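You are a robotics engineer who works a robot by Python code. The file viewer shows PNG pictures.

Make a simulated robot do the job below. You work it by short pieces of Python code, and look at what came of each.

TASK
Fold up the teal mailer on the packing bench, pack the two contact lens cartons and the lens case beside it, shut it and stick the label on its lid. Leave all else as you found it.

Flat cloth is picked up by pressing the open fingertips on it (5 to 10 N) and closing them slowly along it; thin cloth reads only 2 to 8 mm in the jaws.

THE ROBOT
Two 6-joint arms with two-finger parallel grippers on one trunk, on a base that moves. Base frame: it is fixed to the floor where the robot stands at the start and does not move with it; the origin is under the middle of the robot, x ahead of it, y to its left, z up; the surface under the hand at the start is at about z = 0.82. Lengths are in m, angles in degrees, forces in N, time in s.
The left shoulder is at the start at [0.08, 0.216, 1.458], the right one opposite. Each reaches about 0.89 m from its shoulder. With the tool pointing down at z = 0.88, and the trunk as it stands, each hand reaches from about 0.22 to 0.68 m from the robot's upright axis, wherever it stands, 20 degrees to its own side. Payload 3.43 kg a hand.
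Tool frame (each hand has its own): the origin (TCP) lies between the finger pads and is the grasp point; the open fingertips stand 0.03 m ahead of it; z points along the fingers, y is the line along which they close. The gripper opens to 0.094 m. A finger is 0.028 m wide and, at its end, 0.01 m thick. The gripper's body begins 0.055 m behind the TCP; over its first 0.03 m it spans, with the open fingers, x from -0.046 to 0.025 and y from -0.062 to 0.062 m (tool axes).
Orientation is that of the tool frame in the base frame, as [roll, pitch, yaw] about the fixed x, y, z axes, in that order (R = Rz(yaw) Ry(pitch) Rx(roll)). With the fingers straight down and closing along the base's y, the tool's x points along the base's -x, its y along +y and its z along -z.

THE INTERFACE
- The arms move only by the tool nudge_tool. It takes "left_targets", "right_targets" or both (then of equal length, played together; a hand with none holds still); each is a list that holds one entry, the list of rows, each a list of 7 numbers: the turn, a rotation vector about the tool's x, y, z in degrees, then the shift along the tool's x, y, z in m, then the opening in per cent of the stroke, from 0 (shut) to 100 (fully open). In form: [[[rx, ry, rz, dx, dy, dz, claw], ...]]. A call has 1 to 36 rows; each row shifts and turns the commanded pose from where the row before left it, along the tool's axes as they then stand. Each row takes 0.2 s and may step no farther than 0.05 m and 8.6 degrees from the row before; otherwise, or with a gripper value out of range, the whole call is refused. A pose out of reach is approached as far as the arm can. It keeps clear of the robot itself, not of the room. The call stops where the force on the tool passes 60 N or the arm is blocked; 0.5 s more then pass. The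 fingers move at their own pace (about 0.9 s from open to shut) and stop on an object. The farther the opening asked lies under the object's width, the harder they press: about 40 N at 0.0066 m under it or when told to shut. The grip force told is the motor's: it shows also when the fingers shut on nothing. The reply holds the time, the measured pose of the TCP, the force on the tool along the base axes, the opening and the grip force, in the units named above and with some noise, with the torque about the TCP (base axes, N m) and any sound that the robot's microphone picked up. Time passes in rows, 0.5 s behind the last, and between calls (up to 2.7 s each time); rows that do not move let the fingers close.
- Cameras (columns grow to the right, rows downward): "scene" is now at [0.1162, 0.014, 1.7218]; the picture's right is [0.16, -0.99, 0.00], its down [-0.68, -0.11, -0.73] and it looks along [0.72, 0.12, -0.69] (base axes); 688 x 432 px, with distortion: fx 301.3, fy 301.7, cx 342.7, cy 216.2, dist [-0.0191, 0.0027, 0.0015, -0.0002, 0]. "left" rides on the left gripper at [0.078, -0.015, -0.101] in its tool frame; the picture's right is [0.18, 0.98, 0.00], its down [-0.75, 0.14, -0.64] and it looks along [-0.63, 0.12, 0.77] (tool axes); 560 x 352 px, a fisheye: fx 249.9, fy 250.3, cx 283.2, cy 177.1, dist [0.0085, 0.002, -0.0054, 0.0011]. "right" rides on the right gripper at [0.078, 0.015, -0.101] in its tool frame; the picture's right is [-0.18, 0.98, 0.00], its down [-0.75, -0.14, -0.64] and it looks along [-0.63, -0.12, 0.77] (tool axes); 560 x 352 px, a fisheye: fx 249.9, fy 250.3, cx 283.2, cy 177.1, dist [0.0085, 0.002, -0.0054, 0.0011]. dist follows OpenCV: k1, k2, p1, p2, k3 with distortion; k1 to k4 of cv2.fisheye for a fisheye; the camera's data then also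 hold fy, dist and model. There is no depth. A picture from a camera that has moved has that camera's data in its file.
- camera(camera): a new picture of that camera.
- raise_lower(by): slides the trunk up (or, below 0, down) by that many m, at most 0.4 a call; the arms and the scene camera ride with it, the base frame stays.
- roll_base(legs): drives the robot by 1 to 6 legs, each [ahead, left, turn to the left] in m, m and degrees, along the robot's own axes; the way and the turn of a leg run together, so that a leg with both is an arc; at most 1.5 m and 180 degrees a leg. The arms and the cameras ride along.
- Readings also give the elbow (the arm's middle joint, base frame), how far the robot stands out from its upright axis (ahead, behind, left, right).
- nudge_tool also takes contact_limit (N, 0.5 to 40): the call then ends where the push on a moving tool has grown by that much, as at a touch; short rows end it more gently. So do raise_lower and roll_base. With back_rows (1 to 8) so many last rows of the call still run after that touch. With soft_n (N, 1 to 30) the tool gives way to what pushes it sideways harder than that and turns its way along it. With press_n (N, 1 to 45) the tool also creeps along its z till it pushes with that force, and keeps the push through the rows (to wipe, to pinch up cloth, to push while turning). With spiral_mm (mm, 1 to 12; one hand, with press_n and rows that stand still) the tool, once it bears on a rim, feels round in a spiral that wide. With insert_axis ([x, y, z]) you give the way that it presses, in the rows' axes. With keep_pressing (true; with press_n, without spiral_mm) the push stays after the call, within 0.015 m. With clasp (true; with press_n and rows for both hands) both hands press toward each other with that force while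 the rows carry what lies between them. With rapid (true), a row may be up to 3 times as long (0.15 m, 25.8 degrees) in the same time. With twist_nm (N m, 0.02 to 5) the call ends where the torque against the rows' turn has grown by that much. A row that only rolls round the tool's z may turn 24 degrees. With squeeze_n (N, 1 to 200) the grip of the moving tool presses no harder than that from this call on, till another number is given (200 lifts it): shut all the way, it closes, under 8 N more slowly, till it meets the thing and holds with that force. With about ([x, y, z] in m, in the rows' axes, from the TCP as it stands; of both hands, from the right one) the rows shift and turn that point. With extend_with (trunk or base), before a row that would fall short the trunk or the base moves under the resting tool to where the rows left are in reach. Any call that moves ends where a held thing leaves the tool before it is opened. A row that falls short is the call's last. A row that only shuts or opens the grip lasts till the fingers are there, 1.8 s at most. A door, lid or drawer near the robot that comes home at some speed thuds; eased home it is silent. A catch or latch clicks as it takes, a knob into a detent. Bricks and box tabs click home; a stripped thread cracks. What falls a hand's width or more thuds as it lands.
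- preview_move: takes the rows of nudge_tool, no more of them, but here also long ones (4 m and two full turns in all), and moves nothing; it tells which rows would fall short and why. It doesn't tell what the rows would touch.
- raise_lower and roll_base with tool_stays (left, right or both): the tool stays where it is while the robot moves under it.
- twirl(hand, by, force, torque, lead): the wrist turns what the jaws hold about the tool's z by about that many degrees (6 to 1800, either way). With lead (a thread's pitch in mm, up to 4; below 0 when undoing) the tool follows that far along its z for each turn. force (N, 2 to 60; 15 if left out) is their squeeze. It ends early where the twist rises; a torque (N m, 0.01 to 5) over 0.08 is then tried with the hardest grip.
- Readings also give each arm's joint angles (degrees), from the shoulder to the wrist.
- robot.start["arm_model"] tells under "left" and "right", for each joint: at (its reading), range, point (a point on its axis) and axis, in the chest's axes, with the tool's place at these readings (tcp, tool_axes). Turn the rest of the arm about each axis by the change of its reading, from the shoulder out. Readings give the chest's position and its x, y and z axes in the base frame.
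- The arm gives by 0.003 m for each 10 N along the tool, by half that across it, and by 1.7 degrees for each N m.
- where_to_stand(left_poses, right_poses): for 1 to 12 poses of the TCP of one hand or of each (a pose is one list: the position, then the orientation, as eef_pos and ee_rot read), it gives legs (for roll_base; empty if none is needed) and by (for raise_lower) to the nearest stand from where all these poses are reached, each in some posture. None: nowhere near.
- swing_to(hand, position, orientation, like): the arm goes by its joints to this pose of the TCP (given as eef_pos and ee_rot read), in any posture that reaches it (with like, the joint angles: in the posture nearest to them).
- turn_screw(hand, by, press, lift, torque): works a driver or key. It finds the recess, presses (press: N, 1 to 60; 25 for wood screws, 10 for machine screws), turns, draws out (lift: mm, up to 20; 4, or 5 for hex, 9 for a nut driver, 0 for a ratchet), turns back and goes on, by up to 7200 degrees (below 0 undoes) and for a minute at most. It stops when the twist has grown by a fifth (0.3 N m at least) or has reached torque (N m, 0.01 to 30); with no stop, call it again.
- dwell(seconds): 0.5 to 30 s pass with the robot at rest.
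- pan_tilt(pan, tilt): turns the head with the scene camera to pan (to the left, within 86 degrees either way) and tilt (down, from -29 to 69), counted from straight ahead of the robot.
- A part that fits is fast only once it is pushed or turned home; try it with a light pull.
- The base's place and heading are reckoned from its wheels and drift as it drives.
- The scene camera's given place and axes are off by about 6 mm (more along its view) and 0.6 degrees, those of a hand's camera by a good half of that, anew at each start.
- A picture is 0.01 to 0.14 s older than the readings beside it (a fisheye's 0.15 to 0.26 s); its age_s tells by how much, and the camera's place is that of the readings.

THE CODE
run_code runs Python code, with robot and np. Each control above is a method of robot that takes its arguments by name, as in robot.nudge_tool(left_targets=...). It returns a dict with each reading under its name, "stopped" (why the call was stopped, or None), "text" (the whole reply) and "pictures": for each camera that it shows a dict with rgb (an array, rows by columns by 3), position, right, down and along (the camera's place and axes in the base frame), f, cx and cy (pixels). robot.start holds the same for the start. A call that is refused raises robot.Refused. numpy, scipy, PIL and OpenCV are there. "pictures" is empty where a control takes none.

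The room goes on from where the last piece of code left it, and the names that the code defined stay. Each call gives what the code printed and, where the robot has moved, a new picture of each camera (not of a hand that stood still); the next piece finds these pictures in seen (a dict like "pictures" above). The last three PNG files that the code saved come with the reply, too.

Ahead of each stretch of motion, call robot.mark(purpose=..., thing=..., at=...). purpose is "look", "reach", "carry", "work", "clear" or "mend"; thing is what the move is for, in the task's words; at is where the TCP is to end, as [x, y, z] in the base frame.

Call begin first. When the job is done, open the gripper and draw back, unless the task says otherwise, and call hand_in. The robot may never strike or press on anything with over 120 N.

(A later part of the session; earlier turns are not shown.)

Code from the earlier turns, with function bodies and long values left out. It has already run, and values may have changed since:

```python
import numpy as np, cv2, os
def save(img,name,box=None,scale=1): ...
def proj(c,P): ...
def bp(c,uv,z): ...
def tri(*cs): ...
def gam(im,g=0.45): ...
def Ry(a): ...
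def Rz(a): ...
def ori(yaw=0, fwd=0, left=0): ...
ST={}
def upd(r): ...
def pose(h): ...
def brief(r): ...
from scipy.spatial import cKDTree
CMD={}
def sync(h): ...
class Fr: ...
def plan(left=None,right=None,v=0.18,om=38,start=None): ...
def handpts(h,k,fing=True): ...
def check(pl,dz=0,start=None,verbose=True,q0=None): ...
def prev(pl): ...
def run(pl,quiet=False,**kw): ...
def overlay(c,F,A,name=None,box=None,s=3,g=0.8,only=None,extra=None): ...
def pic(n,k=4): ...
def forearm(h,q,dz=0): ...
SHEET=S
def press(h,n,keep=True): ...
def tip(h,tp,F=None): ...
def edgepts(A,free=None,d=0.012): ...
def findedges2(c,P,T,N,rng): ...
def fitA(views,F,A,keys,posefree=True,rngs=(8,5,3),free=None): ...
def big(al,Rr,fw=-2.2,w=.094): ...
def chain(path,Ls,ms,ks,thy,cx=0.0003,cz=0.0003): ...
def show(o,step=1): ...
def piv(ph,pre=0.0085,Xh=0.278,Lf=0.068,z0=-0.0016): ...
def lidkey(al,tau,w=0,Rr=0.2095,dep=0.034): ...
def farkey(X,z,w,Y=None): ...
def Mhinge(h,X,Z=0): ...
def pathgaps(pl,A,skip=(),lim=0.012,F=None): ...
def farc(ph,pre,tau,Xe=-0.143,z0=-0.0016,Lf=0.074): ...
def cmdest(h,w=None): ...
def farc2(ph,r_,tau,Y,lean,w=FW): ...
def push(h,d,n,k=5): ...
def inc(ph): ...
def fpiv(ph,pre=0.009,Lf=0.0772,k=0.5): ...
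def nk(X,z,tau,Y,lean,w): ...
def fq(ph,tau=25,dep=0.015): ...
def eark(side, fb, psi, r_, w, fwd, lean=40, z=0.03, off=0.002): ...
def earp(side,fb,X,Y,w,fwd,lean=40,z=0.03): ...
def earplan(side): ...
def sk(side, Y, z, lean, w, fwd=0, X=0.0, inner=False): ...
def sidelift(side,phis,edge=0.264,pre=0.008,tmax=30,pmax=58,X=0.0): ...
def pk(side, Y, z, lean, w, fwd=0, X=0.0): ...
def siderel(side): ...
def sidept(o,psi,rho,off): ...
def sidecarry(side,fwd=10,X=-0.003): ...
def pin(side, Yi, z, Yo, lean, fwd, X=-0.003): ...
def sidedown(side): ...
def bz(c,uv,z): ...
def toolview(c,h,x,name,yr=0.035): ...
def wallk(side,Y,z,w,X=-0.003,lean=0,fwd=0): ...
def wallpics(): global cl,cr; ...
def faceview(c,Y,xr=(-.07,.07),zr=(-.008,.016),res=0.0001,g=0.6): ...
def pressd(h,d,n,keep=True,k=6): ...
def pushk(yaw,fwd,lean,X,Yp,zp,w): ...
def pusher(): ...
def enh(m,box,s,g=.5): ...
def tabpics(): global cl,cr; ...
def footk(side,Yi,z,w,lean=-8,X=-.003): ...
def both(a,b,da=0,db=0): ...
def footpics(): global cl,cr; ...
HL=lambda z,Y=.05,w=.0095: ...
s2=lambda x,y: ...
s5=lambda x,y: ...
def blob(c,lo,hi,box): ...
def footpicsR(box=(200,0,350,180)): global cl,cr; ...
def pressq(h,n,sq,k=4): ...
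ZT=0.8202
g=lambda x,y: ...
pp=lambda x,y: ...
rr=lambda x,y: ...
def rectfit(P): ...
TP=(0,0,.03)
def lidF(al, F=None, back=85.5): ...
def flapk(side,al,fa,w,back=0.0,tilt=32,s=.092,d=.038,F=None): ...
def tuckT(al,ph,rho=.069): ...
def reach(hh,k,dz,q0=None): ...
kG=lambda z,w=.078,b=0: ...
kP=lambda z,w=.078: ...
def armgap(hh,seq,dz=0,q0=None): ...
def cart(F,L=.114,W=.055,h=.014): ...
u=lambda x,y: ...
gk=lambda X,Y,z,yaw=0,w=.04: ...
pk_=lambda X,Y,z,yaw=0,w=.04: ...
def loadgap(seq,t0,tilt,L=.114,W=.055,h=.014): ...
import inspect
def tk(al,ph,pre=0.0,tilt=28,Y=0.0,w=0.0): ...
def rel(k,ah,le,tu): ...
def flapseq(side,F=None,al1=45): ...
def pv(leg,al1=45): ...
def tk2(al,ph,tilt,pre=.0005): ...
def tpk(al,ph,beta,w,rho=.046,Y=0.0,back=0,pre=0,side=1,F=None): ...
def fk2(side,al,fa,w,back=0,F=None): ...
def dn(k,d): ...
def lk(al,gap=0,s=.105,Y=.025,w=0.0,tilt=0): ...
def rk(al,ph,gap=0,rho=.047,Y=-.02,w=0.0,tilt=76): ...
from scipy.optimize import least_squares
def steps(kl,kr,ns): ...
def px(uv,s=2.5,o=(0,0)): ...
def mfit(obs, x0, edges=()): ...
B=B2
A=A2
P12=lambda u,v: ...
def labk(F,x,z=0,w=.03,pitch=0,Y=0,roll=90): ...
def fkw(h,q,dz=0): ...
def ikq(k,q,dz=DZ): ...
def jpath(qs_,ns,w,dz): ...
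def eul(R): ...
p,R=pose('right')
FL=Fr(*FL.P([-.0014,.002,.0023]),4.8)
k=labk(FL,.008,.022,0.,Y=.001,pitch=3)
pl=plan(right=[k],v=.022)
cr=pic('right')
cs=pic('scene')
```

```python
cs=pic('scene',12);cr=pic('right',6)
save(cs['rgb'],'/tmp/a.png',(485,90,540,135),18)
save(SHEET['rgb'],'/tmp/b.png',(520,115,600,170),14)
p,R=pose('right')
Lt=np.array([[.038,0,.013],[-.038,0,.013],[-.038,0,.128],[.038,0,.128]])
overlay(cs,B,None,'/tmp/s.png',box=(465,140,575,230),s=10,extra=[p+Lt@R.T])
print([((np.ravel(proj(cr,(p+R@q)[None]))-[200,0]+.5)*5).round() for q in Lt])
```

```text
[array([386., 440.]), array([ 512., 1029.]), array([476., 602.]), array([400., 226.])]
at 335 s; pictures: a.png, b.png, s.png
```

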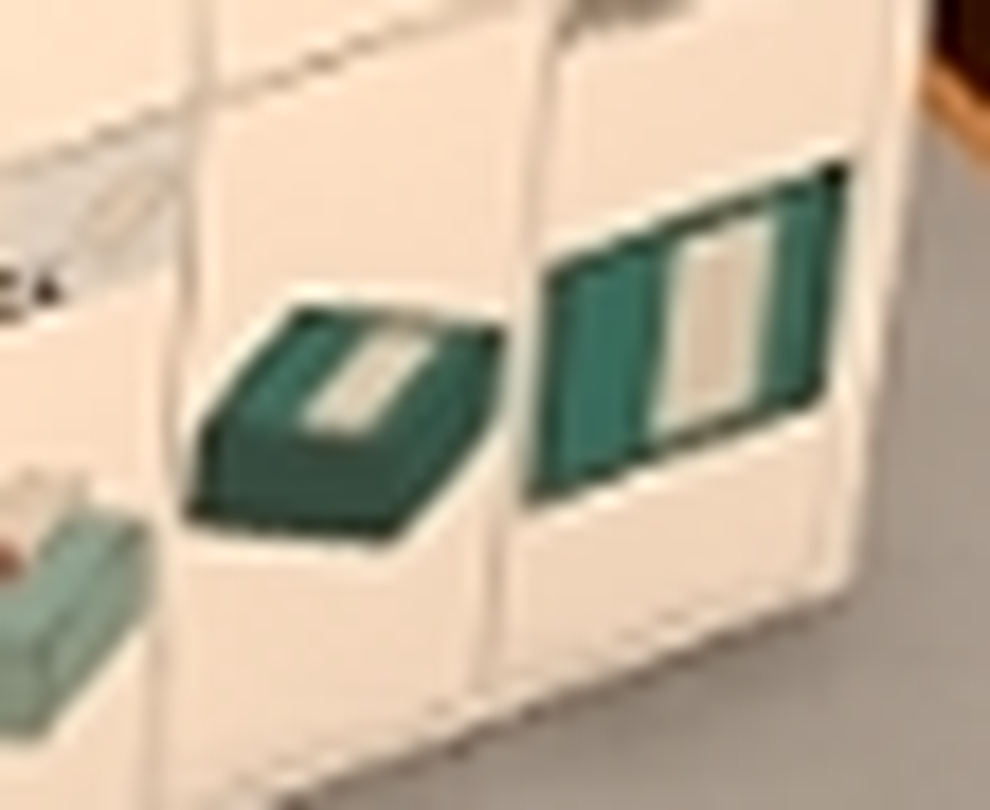

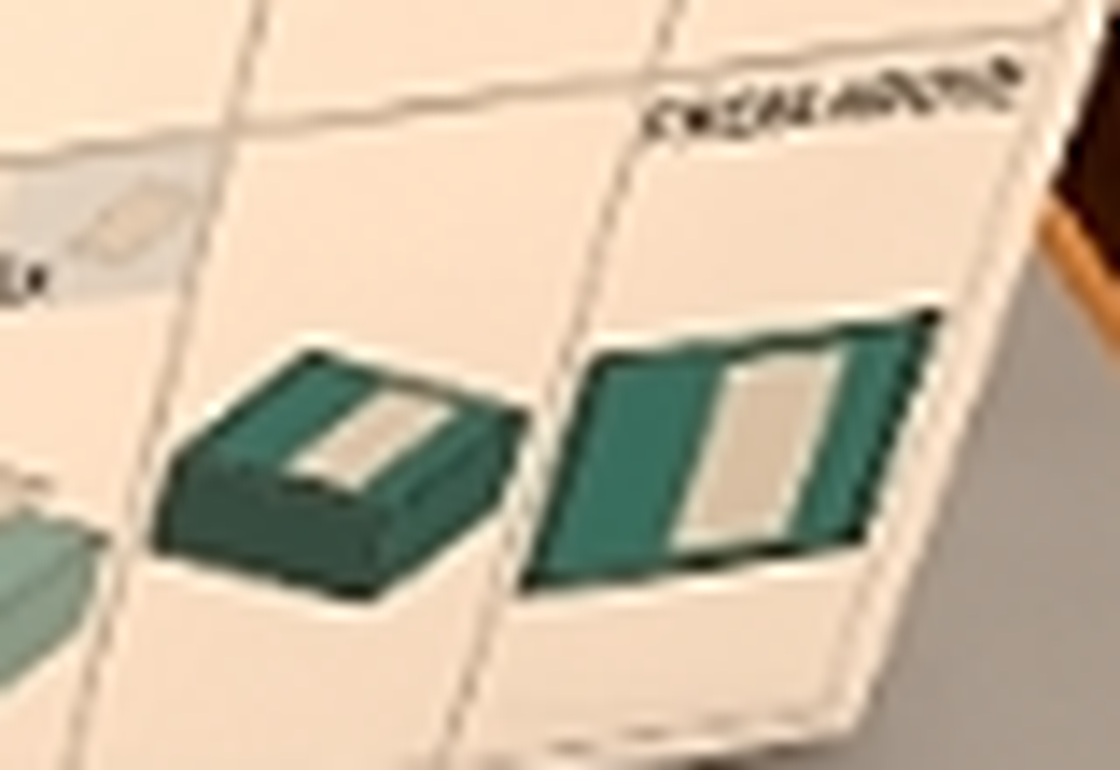

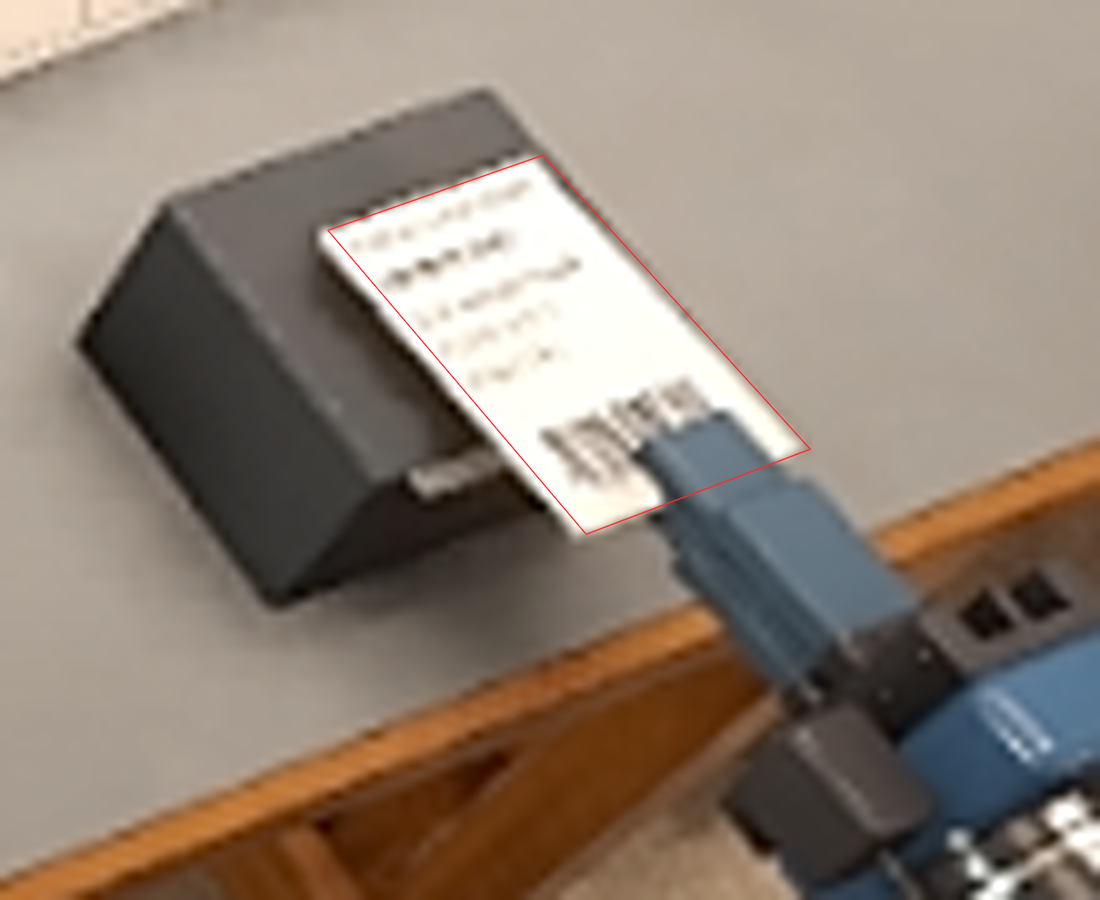

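```python
Lt=np.array([[.034,0,.013],[-.041,0,.013],[-.041,0,.127],[.034,0,.127]])
ks=labk(Fr(.505,-.11,ZT,4),0,.16,0.)
qs1=ikq(ks,ST['right_joint angles'],0)
ke=labk(B,-.095,.145,0.,pitch=6,Y=-.06)
qe=ikq(ke,[-47,-20,0,105,-87,-44,0],0)
Lh=np.vstack([handpts('left',CMD['left']),forearm('left',np.array(ST['left_joint angles']))])
for kk in jpath([qs1,qe],[10],0.,0):
    P=kk[0]+Lt@kk[1].T
    print((kk[0]+kk[1]@TP).round(3),'far',P[2].round(3),P[3].round(3),round(handpts('right',kk)[:,2].min()-ZT,3),'left gap',round(cKDTree(Lh).query(np.vstack([P,(P[2]+P[3])/2,handpts('right',kk)]))[0].min(),3))
cs=pic('scene',4)
print([bp(cs,uv,ZT).round(3) for uv in [(431,160),(530,122)]])
```

```text
[ 59.6   9.4   0.   80.6 -90.   80.1  -0. ] 0.0001 tip [ 0.505 -0.11   0.98 ]
[-48.6 -24.2   0.  115.2 -80.5 -44.8  -7.4] 0.0 tip [0.571 0.333 0.967]
[ 0.57  -0.072  0.979] far [ 0.665 -0.027  0.981] [ 0.668 -0.102  0.981] 0.106 left gap 0.345
[ 0.622 -0.025  0.979] far [0.719 0.017 0.982] [ 0.719 -0.058  0.982] 0.104 left gap 0.292
[0.66  0.029 0.979] far [0.757 0.068 0.982] [ 0.756 -0.007  0.983] 0.102 left gap 0.239
[0.682 0.085 0.979] far [0.781 0.122 0.982] [0.778 0.047 0.982] 0.102 left gap 0.188
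[0.691 0.142 0.978] far [0.791 0.175 0.981] [0.785 0.1   0.98 ] 0.102 left gap 0.14
[0.686 0.195 0.976] far [0.787 0.225 0.979] [0.779 0.151 0.977] 0.102 left gap 0.097
[0.669 0.242 0.974] far [0.771 0.27  0.975] [0.761 0.195 0.973] 0.102 left gap 0.066
[0.643 0.282 0.971] far [0.745 0.307 0.969] [0.733 0.233 0.967] 0.102 left gap 0.034
[0.61  0.312 0.969] far [0.713 0.335 0.963] [0.698 0.261 0.962] 0.103 left gap 0.02
[0.572 0.333 0.967] far [0.674 0.353 0.957] [0.659 0.279 0.957] 0.105 left gap 0.055
[array([0.753, 0.021, 0.82 ]), array([ 0.808, -0.39 ,  0.82 ])]
at 335 s; pictures: none, as the robot has not moved
```

```python
ks=labk(Fr(.555,.115,ZT,-3),0,.16,0.)
qs1=ikq(ks,[30,-20,0,110,-88,45,0],0)
ke=labk(B,-.115,.145,0.,pitch=5,Y=-.085)
qe=ikq(ke,[-47,-20,0,105,-87,-44,0],0)
for kk in jpath([qs1,qe],[8],0.,0):
    P=kk[0]+Lt@kk[1].T
    print((kk[0]+kk[1]@TP).round(3),'far',P[2].round(3),P[3].round(3),round(handpts('right',kk)[:,2].min()-ZT,3),'left gap',round(cKDTree(Lh).query(np.vstack([P,(P[2]+P[3])/2,handpts('right',kk)]))[0].min(),3))
pl=plan(right=[labk(Fr(.52,-.12,ZT,4),0,.125,0.),ks]);check(pl);prev(pl)
```

```text
[ 28.2 -23.    0.  112.3 -89.3  41.7  -1. ] 0.0 tip [0.555 0.115 0.98 ]
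[-47.4 -29.3   0.  117.4 -84.7 -43.2  -2.6] 0.0 tip [0.547 0.313 0.967]
[0.573 0.14  0.981] far [0.673 0.173 0.981] [0.667 0.099 0.98 ] 0.109 left gap 0.153
[0.585 0.166 0.981] far [0.686 0.198 0.981] [0.679 0.123 0.98 ] 0.109 left gap 0.128
[0.592 0.193 0.98 ] far [0.693 0.223 0.979] [0.684 0.149 0.978] 0.109 left gap 0.105
[0.593 0.221 0.978] far [0.694 0.249 0.976] [0.684 0.174 0.975] 0.108 left gap 0.086
[0.588 0.247 0.975] far [0.691 0.273 0.973] [0.679 0.199 0.971] 0.107 left gap 0.074
[0.579 0.272 0.973] far [0.681 0.296 0.968] [0.668 0.222 0.967] 0.106 left gap 0.068
[0.565 0.294 0.97 ] far [0.668 0.316 0.963] [0.653 0.242 0.962] 0.104 left gap 0.067
[0.547 0.313 0.967] far [0.65  0.333 0.958] [0.634 0.259 0.958] 0.103 left gap 0.08
rows 9 hand gap (np.float64(0.243), 8) body z {'right': (np.float64(0.06), 0)} unreach [] dq {'right': 11} q end {'right': array([ 28., -23.,   0., 112., -89.,  42.,  -1.])}
right hand would fall short: row 7, 8, 9 (row 7: the arm would meet the robot's body; short by 0.012 m and 0.0 degrees; the last pose is in reach with the trunk moved by 0.1 m; with extend_with the robot looks for a place from which the rows are in reach)
at 335 s; pictures: scene
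```

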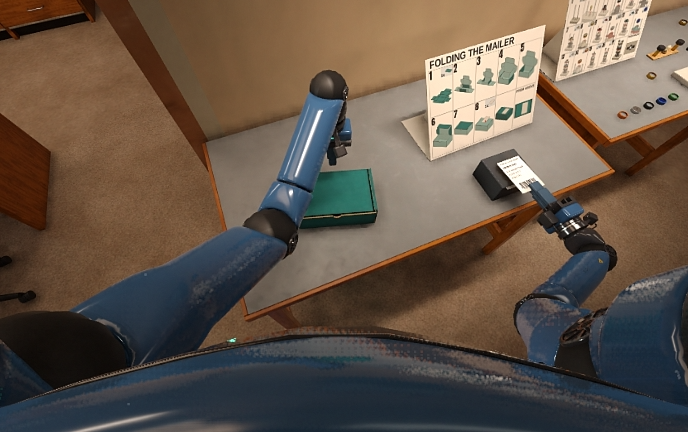

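```python
ks=labk(Fr(.598,.11,ZT,-3),0,.155,0.)
qs1=ikq(ks,[30,-20,0,110,-88,45,0],0)
ke=labk(B,-.105,.14,0.,pitch=5,Y=-.085)
qe=ikq(ke,[-47,-20,0,105,-87,-44,0],0)
for kk in jpath([qs1,qe],[8],0.,0):
    P=kk[0]+Lt@kk[1].T
    print((kk[0]+kk[1]@TP).round(3),'far',P[2].round(3),P[3].round(3),round(handpts('right',kk)[:,2].min()-ZT,3),'left gap',round(cKDTree(Lh).query(np.vstack([P,(P[2]+P[3])/2,handpts('right',kk)]))[0].min(),3))
pl=plan(right=[labk(Fr(.53,-.12,ZT,4),0,.125,0.),labk(Fr(.575,0,ZT,1),0,.145,0.),ks]);check(pl);prev(pl)
```

```text
[ 21.9 -17.3   0.  107.4 -90.1  35.4   0.1] 0.0 tip [0.598 0.11  0.975]
[-45.2 -28.    0.  115.8 -84.9 -41.   -2.4] 0.0 tip [0.556 0.311 0.962]
[0.611 0.139 0.976] far [0.71  0.173 0.976] [0.705 0.098 0.975] 0.104 left gap 0.147
[0.617 0.169 0.975] far [0.718 0.201 0.975] [0.711 0.126 0.974] 0.104 left gap 0.121
[0.619 0.198 0.974] far [0.72  0.228 0.974] [0.711 0.153 0.972] 0.103 left gap 0.099
[0.615 0.226 0.972] far [0.716 0.253 0.971] [0.706 0.179 0.969] 0.102 left gap 0.083
[0.606 0.251 0.97 ] far [0.708 0.277 0.967] [0.697 0.203 0.966] 0.101 left gap 0.071
[0.593 0.275 0.967] far [0.695 0.298 0.963] [0.683 0.224 0.962] 0.1 left gap 0.058
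[0.576 0.295 0.964] far [0.679 0.316 0.958] [0.665 0.243 0.957] 0.099 left gap 0.058
[0.556 0.311 0.962] far [0.66  0.33  0.953] [0.644 0.257 0.953] 0.098 left gap 0.072
rows 9 hand gap (np.float64(0.224), 8) body z {'right': (np.float64(0.06), 0)} unreach [] dq {'right': 11} q end {'right': array([ 22., -17.,   0., 107., -90.,  35.,   0.])}
every row is in reach
at 335 s; pictures: scene
```

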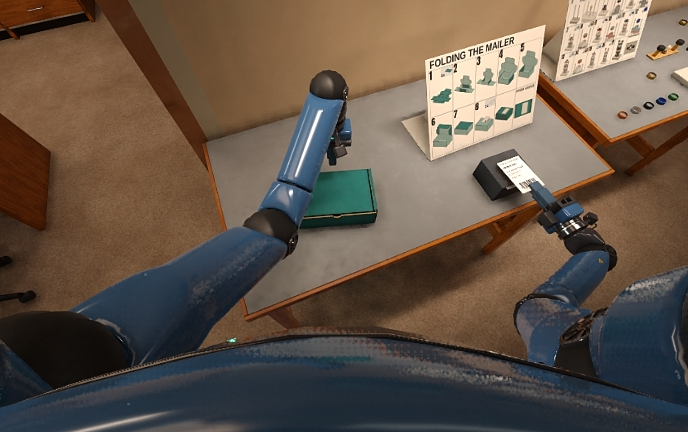

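```python
cs=pic('scene',8);cl=pic('left',6)
A.update(lid=93.5,tuck=90,front=89)
overlay(cs,B,A,'/tmp/s.png',box=(290,155,400,240),s=10,only=['lid','oL','oR','front'])
overlay(cl,B,A,'/tmp/l.png',box=(120,0,480,160),s=3.5,only=['lid','oL','oR','front'])
robot.mark(purpose='carry',thing='label',at=[float(x) for x in labk(B,-.037,.095,pitch=11,Y=-.0225)[0]])
r=run(pl,quiet=True);print(r['stopped'],(pose('right')[0]-ks[0]).round(4))
if np.linalg.norm(pose('right')[0]-ks[0])<.006:
    r=upd(robot.swing_to(hand='right',position=[float(v) for v in ke[0]],orientation=eul(ke[1]),like=[float(v) for v in qe]));brief(r)
sync('right');CMD['right'][2]=0.
```

```text
None [-0.0013 -0.0016  0.0018]
t 340.6 stopped: None
  left [0.7457, 0.3547, 0.975] [180.0, -0.2, 167.8] F [0.8, 1.0, -0.8] T [-0.06, 0.0, -0.01] w 0.0 30.7 q [-19.8, 37.9, 0.0, 72.3, 0.1, -110.3, 24.0]
  right [0.526, 0.3186, 0.963] [-95.0, -0.1, -102.4] F [0.4, 0.0, -0.3] T [0.02, 0.0, 0.04] w 0.0001 33.3 q [-45.5, -27.9, 0.0, 115.6, -85.1, -41.3, -2.3]
  chest z 1.3688
at 341 s; pictures: scene, right, s.png, l.png
```

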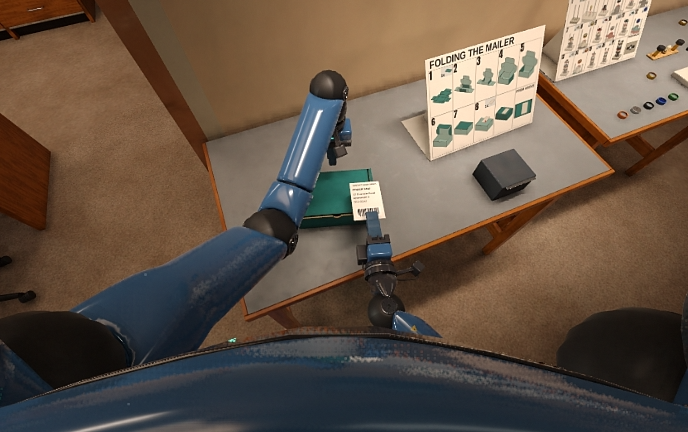

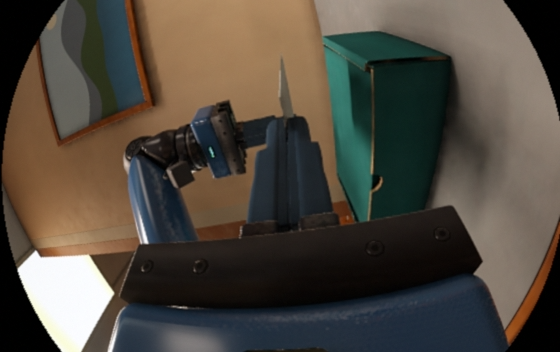

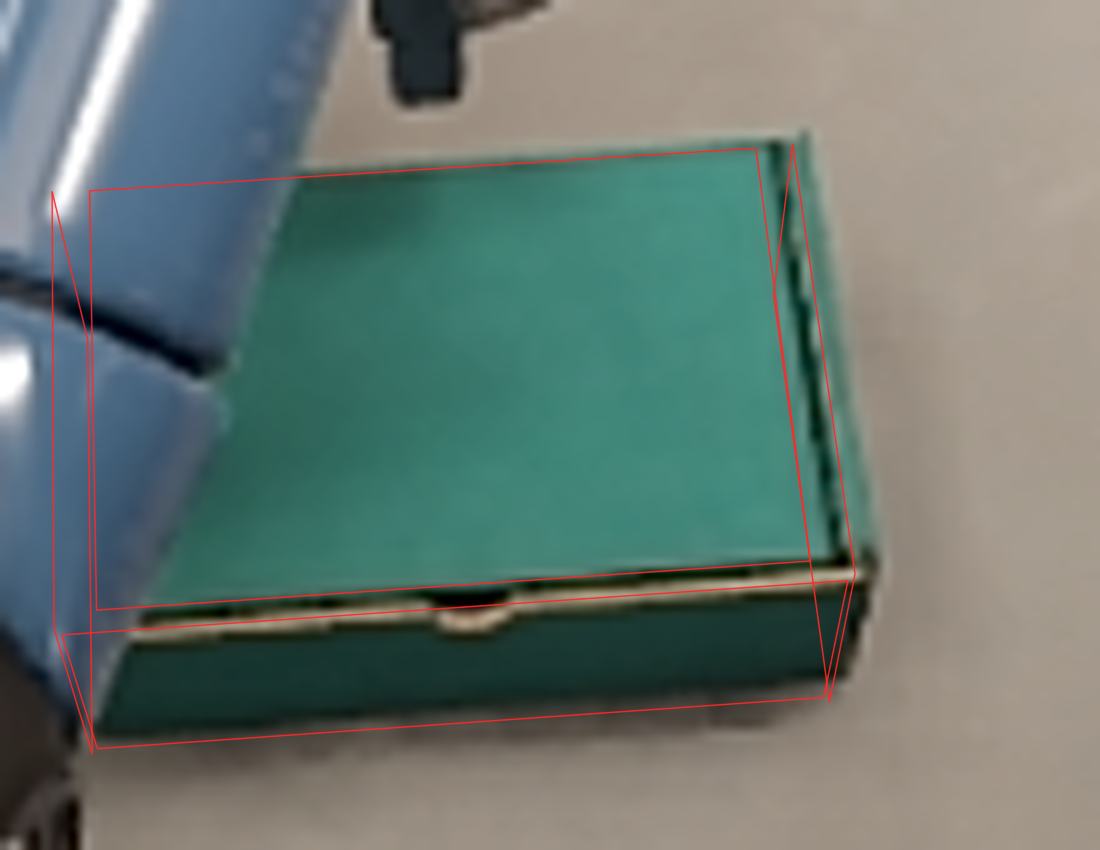

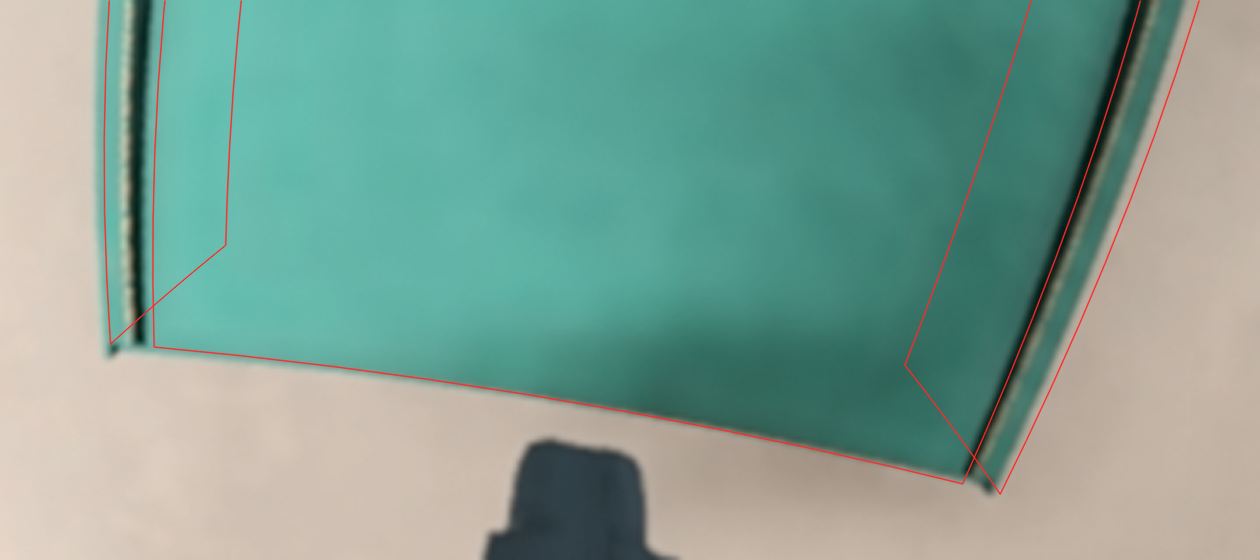

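```python
B=Fr(*B.P([.001,-.0032,0]),B.yaw)
YL=-.019;XF=.061;TH=9.5
def placek(gap,w=0.,dx=0,dy=0,yaw=0):
    Rt=B.R@Rz(yaw)@Ry(TH)@ori(90,90,0);far=B.P([XF+dx,YL+dy,.0772+gap]);return [far-Rt@np.array([-.0035,0,.127]),Rt,w]
def pink(z,X=.049,Y=None,tilt=0,w=0.): return B.key([X,YL if Y is None else Y,z],ori(0,tilt,0),w,(.014,0,.03))
k1=placek(.028,dx=-.022,dy=-.012);k2=placek(.005)
pl=plan(right=[k1,k2],left=[pink(.118,X=.053,Y=-.012),pink(.100)],v=.1);check(pl);pathgaps(pl,A,lim=.02);prev(pl)
for a,b in zip(pl['left'],pl['right']):
    P=b[0]+np.array([[x,0,z] for x in np.linspace(-.041,.034,9) for z in np.linspace(.013,.127,12)])@b[1].T
    print(round(cKDTree(handpts('left',a)).query(P)[0].min(),3),end=' ')
r=run(pl)
cs=pic('scene',8);cl=pic('left',6);cr=pic('right',6)
p,R=pose('right');Lw=p+Lt@R.T;print(B.inv(Lw).round(4))
overlay(cs,B,A,'/tmp/s.png',box=(290,155,400,240),s=10,only=['lid'],extra=[Lw])
overlay(cl,B,A,'/tmp/l.png',box=(120,0,480,180),s=3.5,only=['lid'],extra=[Lw])
overlay(cr,B,A,'/tmp/r.png',box=(200,0,450,200),s=4,only=['lid'],extra=[Lw],g=.6);
```

```text
rows 7 hand gap (np.float64(0.082), 6) body z {'left': (np.float64(0.187), 6), 'right': (np.float64(0.064), 6)} unreach [] dq {'left': 1, 'right': 4} q end {'left': array([ -22.,   37.,    0.,   69.,    0., -106.,   26.]), 'right': array([-44., -13.,   0., 101., -78., -41.,  -8.])}
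  gaps left {}
  gaps right {'front': (0.015, 6), 'lid': (0.016, 6), 'tuck': (0.016, 6)}
every row is in reach
0.063 0.046 0.033 0.021 0.011 0.014 0.016 t 342.3 stopped: None
  left [0.735, 0.3348, 0.9494] [-179.9, -0.3, 167.7] F [0.6, -0.6, -0.4] T [0.01, -0.01, 0.03] w 0.0 30.9 q [-22.1, 37.5, 0.0, 68.3, 0.1, -106.0, 26.3]
  right [0.6099, 0.3586, 0.9269] [-99.3, 0.1, -102.1] F [-0.3, 1.1, -0.3] T [0.01, -0.01, -0.03] w 0.0001 33.6 q [-43.9, -12.7, 0.0, 100.8, -77.7, -39.9, -8.1]
  >> left joints allow a turn about the tool's z of: [190.0, -140.0]
  >> right joints allow a turn about the tool's z of: [180.0, -160.0]
  chest z 1.3688
  err left [ 0.0001 -0.0016 -0.0023] 0.32
  err right [ 0.0001 -0.0014  0.002 ] 0.26
[[-0.0509 -0.0578  0.103 ]
 [-0.0511  0.0172  0.1032]
 [ 0.0614  0.0175  0.0847]
 [ 0.0616 -0.0575  0.0846]]
at 342 s; pictures: scene, right, left, s.png, l.png, r.png
```

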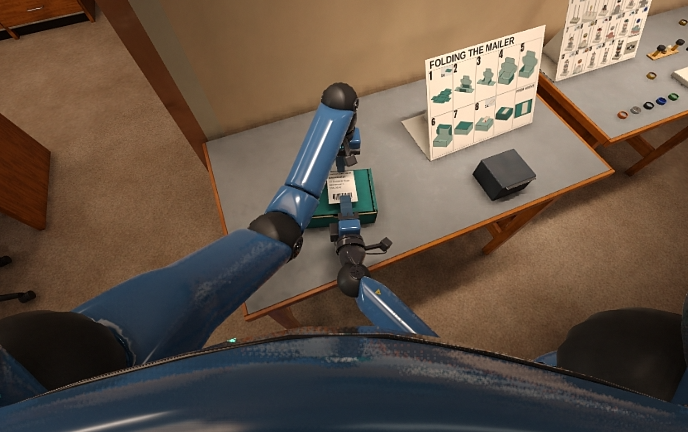

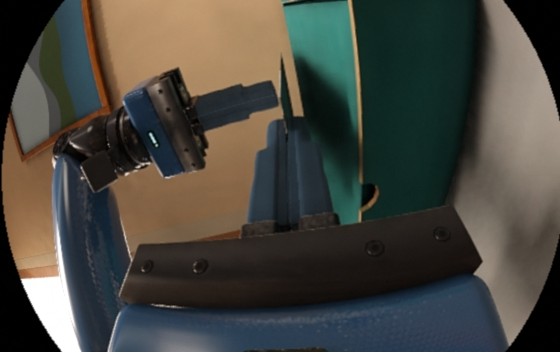

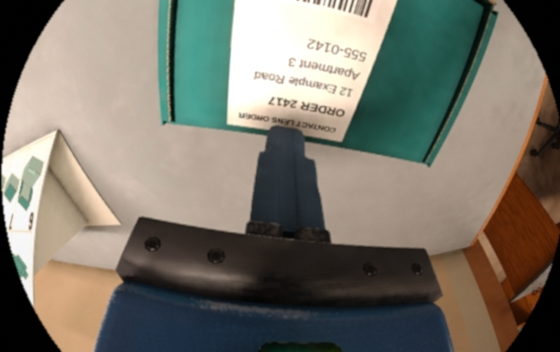

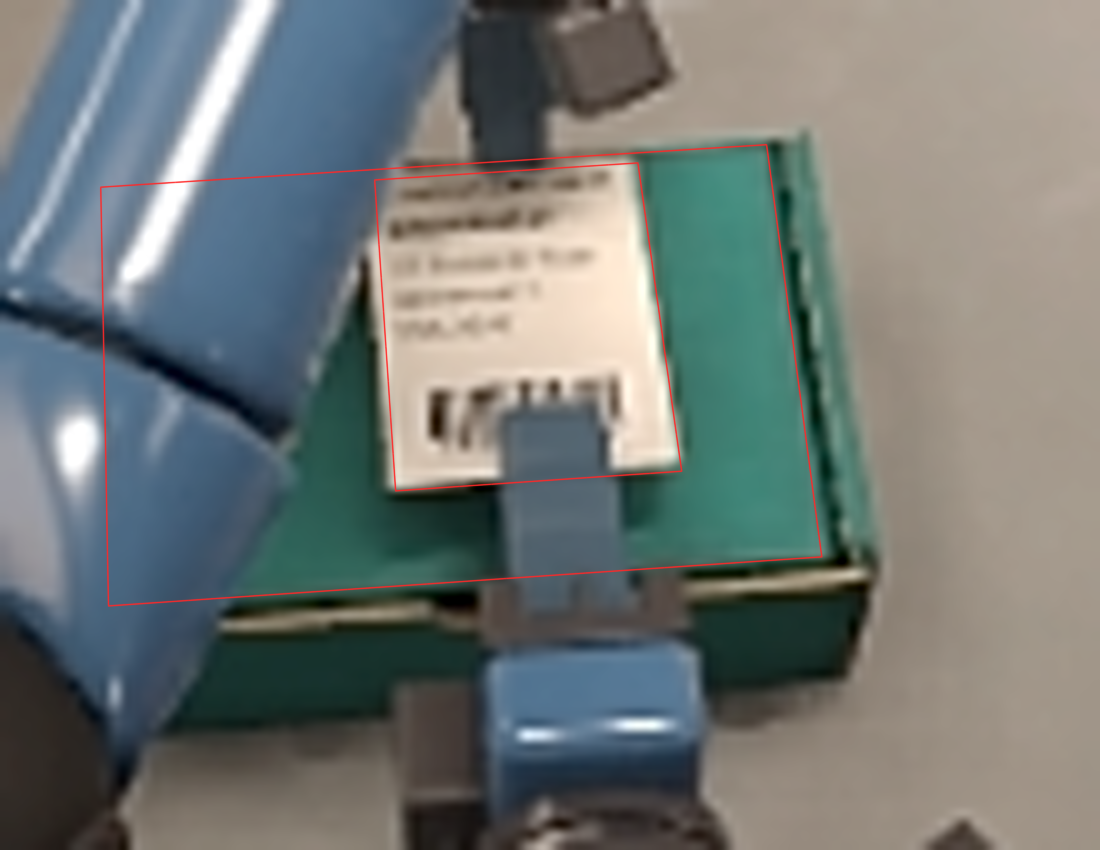

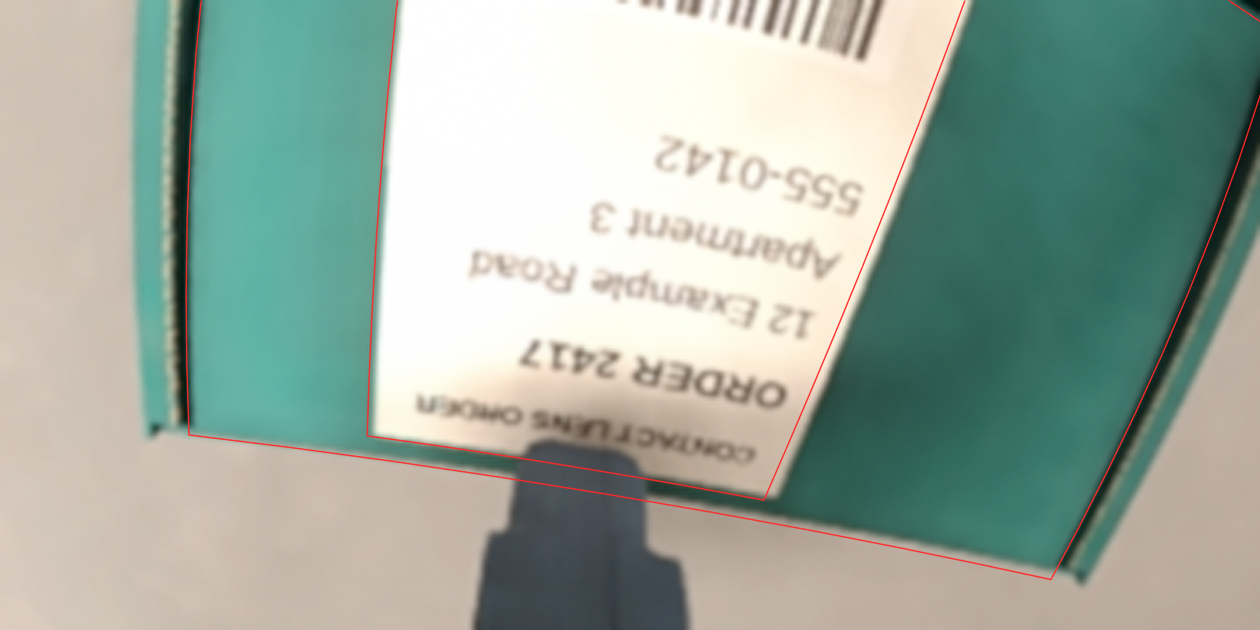

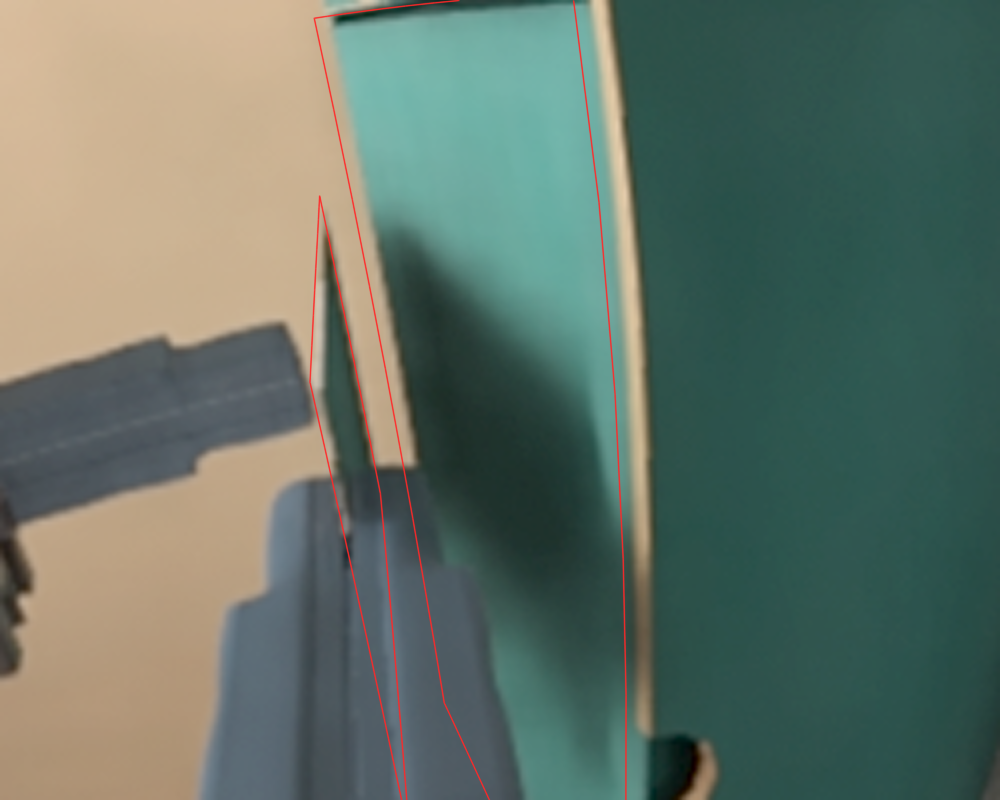

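```python
pR,RR,_=CMD['right']
r=run(plan(right=[[pR-np.array([0,0,.0125]),RR,0.]],left=[pink(.0905,Y=-.0175)],v=.018),contact_limit=2)
CMD['right'][2]=0.;CMD['left'][2]=0.
p,R=pose('right');print(B.inv(p+Lt@R.T).round(4),tip('left',(.014,0,.03),B))
cr=pic('right',4);save(gam(cr['rgb'],.6),'/tmp/r.png',(200,0,450,200),4)
```

```text
t 343.8 stopped: stopped in row 5 (right hand): the force on the tool changed by as much as was asked; the commanded pose now lies on the row's line, as far along as the tool got
  left [0.7349, 0.3374, 0.9433] [180.0, -0.2, 167.8] F [-0.5, -0.5, -0.8] T [-0.03, 0.0, -0.02] w 0.0 31.3 q [-21.9, 37.3, 0.0, 67.5, 0.1, -104.9, 26.2]
  right [0.6112, 0.3588, 0.9173] [-99.2, 0.1, -102.1] F [0.4, -0.2, 0.1] T [-0.05, -0.14, 0.0] w 0.0001 34.2 q [-43.8, -12.4, 0.0, 98.9, -79.8, -39.4, -5.6]
  >> left joints allow a turn about the tool's z of: [190.0, -140.0]
  >> right joints allow a turn about the tool's z of: [180.0, -160.0]
  >> stopped in row 5 (right hand): the force on the tool changed by as much as was asked; the commanded pose now lies on the row's line, as far along as the tool got
  chest z 1.3688
  err left [0. 0. 0.] 0.0
  err right [0. 0. 0.] 0.0
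[[-0.0497 -0.0573  0.0935]
 [-0.0499  0.0177  0.0936]
 [ 0.0626  0.018   0.0754]
 [ 0.0628 -0.057   0.0752]] [ 0.0487 -0.0181  0.0916]
at 344 s; pictures: scene, right, left, r.png
```

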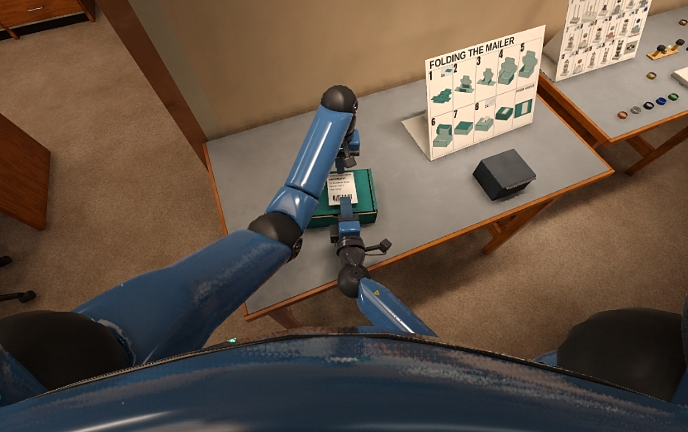

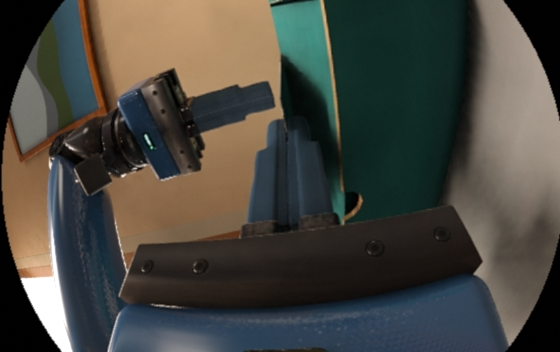

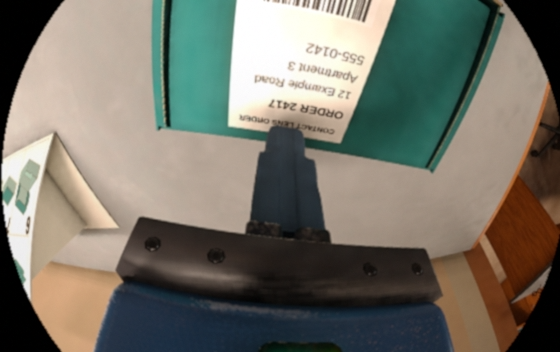

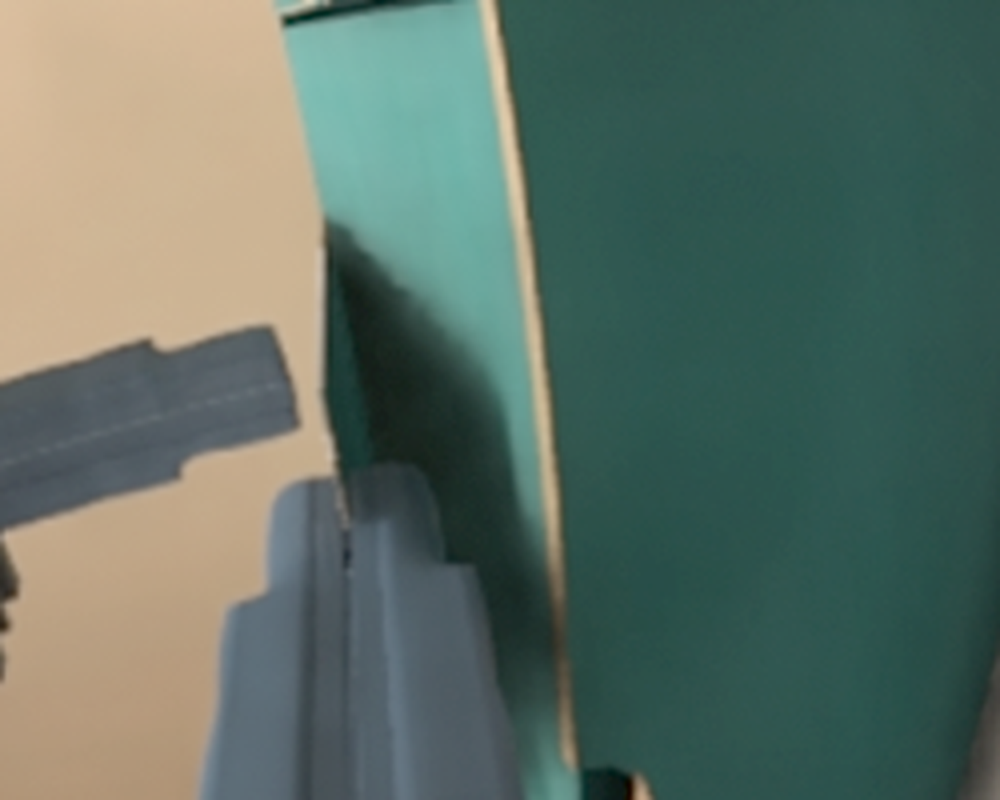

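```python
robot.mark(purpose='work',thing='label (press it on)',at=[float(x) for x in pink(.0776,Y=-.019)[0]])
r=run(plan(left=[pink(.081,Y=-.019)],v=.04),quiet=True)
r=press('left',3,True)
print(tip('left',(.014,0,.03),B))
cr=pic('right',4);save(gam(cr['rgb'],.6),'/tmp/r.png',(200,0,450,200),4)
```

```text
t 345.9 stopped: None
  left [0.7352, 0.3369, 0.9303] [180.0, 0.2, 167.7] F [0.1, 0.3, 3.4] T [0.0, 0.01, -0.02] w 0.0 31.6 q [-22.0, 36.8, 0.0, 66.1, -0.1, -102.6, 26.2]
  right [0.6112, 0.3588, 0.9176] [-99.4, 0.0, -102.0] F [1.0, 0.4, 0.0] T [-0.13, -0.08, -0.01] w 0.0001 33.6 q [-43.8, -12.4, 0.0, 99.1, -79.0, -39.4, -6.4]
  >> left joints allow a turn about the tool's z of: [190.0, -140.0]
  chest z 1.3688
[ 0.0493 -0.0185  0.0786]
at 346 s; pictures: scene, left, r.png
```

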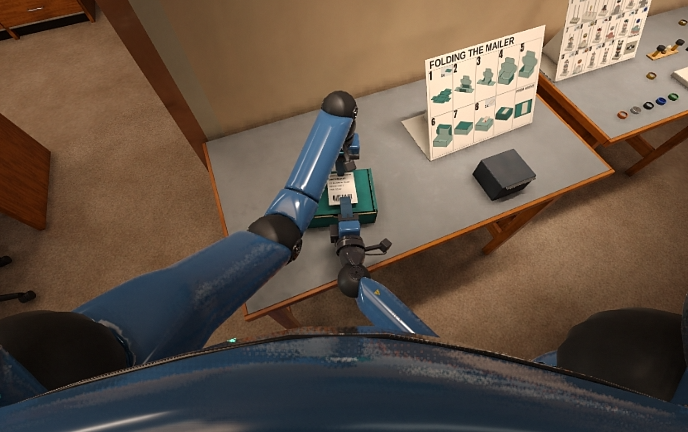

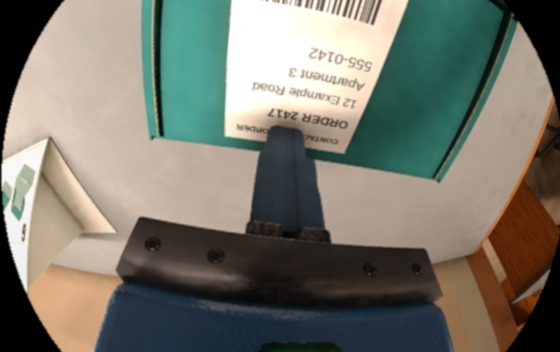

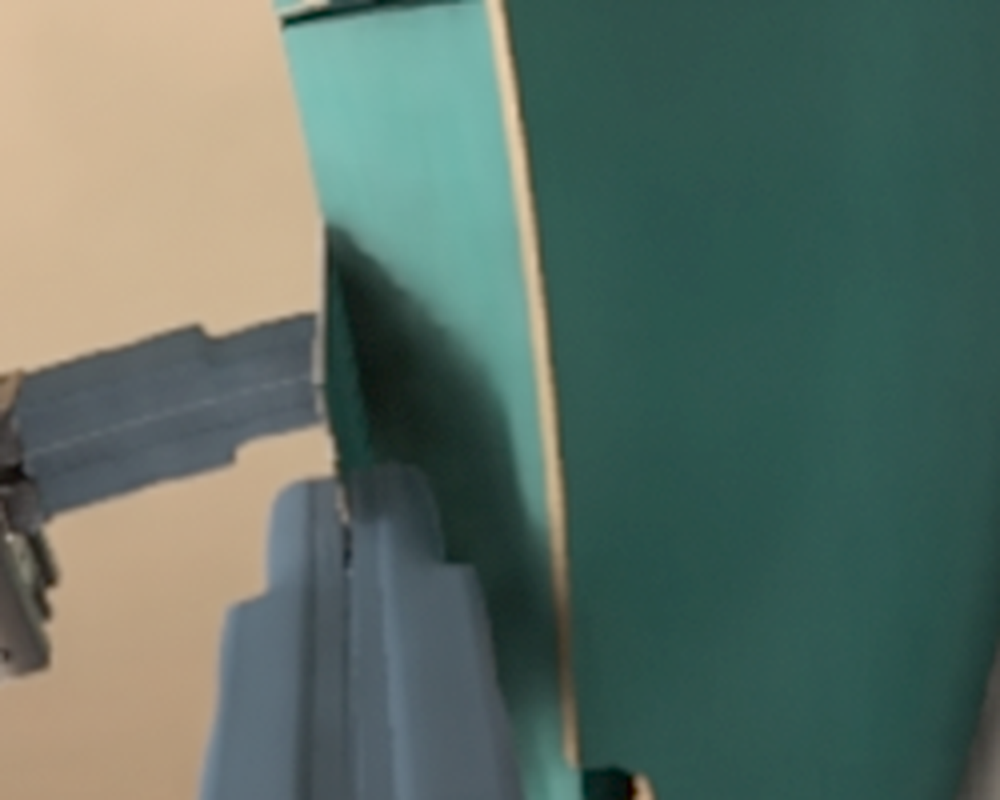

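```python
pR,RR,_=CMD['right']
k1=[pR-RR[:,2]*.030,RR,.006];k2=[pR-RR[:,2]*.05+np.array([0,0,.008]),RR,.012]
a=plan(right=[k1,k2],v=.06,start={'right':[pR,RR,.006]})['right']
pl={'right':[[pR,RR,.006]]*2+a};check(pl);prev(pl)
robot.mark(purpose='clear',thing='label',at=[float(x) for x in k2[0]])
r=run(pl)
cs=pic('scene',8);cl=pic('left',4);cr=pic('right',4)
save(gam(cr['rgb'],.6),'/tmp/r.png',(200,0,450,200),4);save(cs['rgb'],'/tmp/s.png',(290,155,400,240),10)
```

```text
rows 8 hand gap (np.float64(0.079), 0) body z {'right': (np.float64(0.056), 0)} unreach [] dq {'right': 2} q end {'right': array([-52., -18.,   0., 106., -79., -47.,  -6.])}
every row is in reach
t 348.2 stopped: None
  left [0.7365, 0.337, 0.928] [179.9, 0.3, 167.8] F [-0.7, 0.0, 1.5] T [0.0, 0.0, 0.0] w 0.0 31.0 q [-22.0, 36.7, 0.0, 65.7, -0.1, -102.2, 26.3]
  right [0.5623, 0.3689, 0.9339] [-99.7, 0.0, -102.0] F [-0.1, -0.4, -0.9] T [0.03, 0.01, 0.03] w 0.0119 0.0 q [-51.5, -18.4, 0.0, 107.0, -78.1, -47.4, -7.0]
  >> right joints allow a turn about the tool's z of: [180.0, -160.0]
  chest z 1.3688
  err right [-0.0006 -0.0002  0.0006] 0.52
at 348 s; pictures: scene, right, r.png, s.png
```

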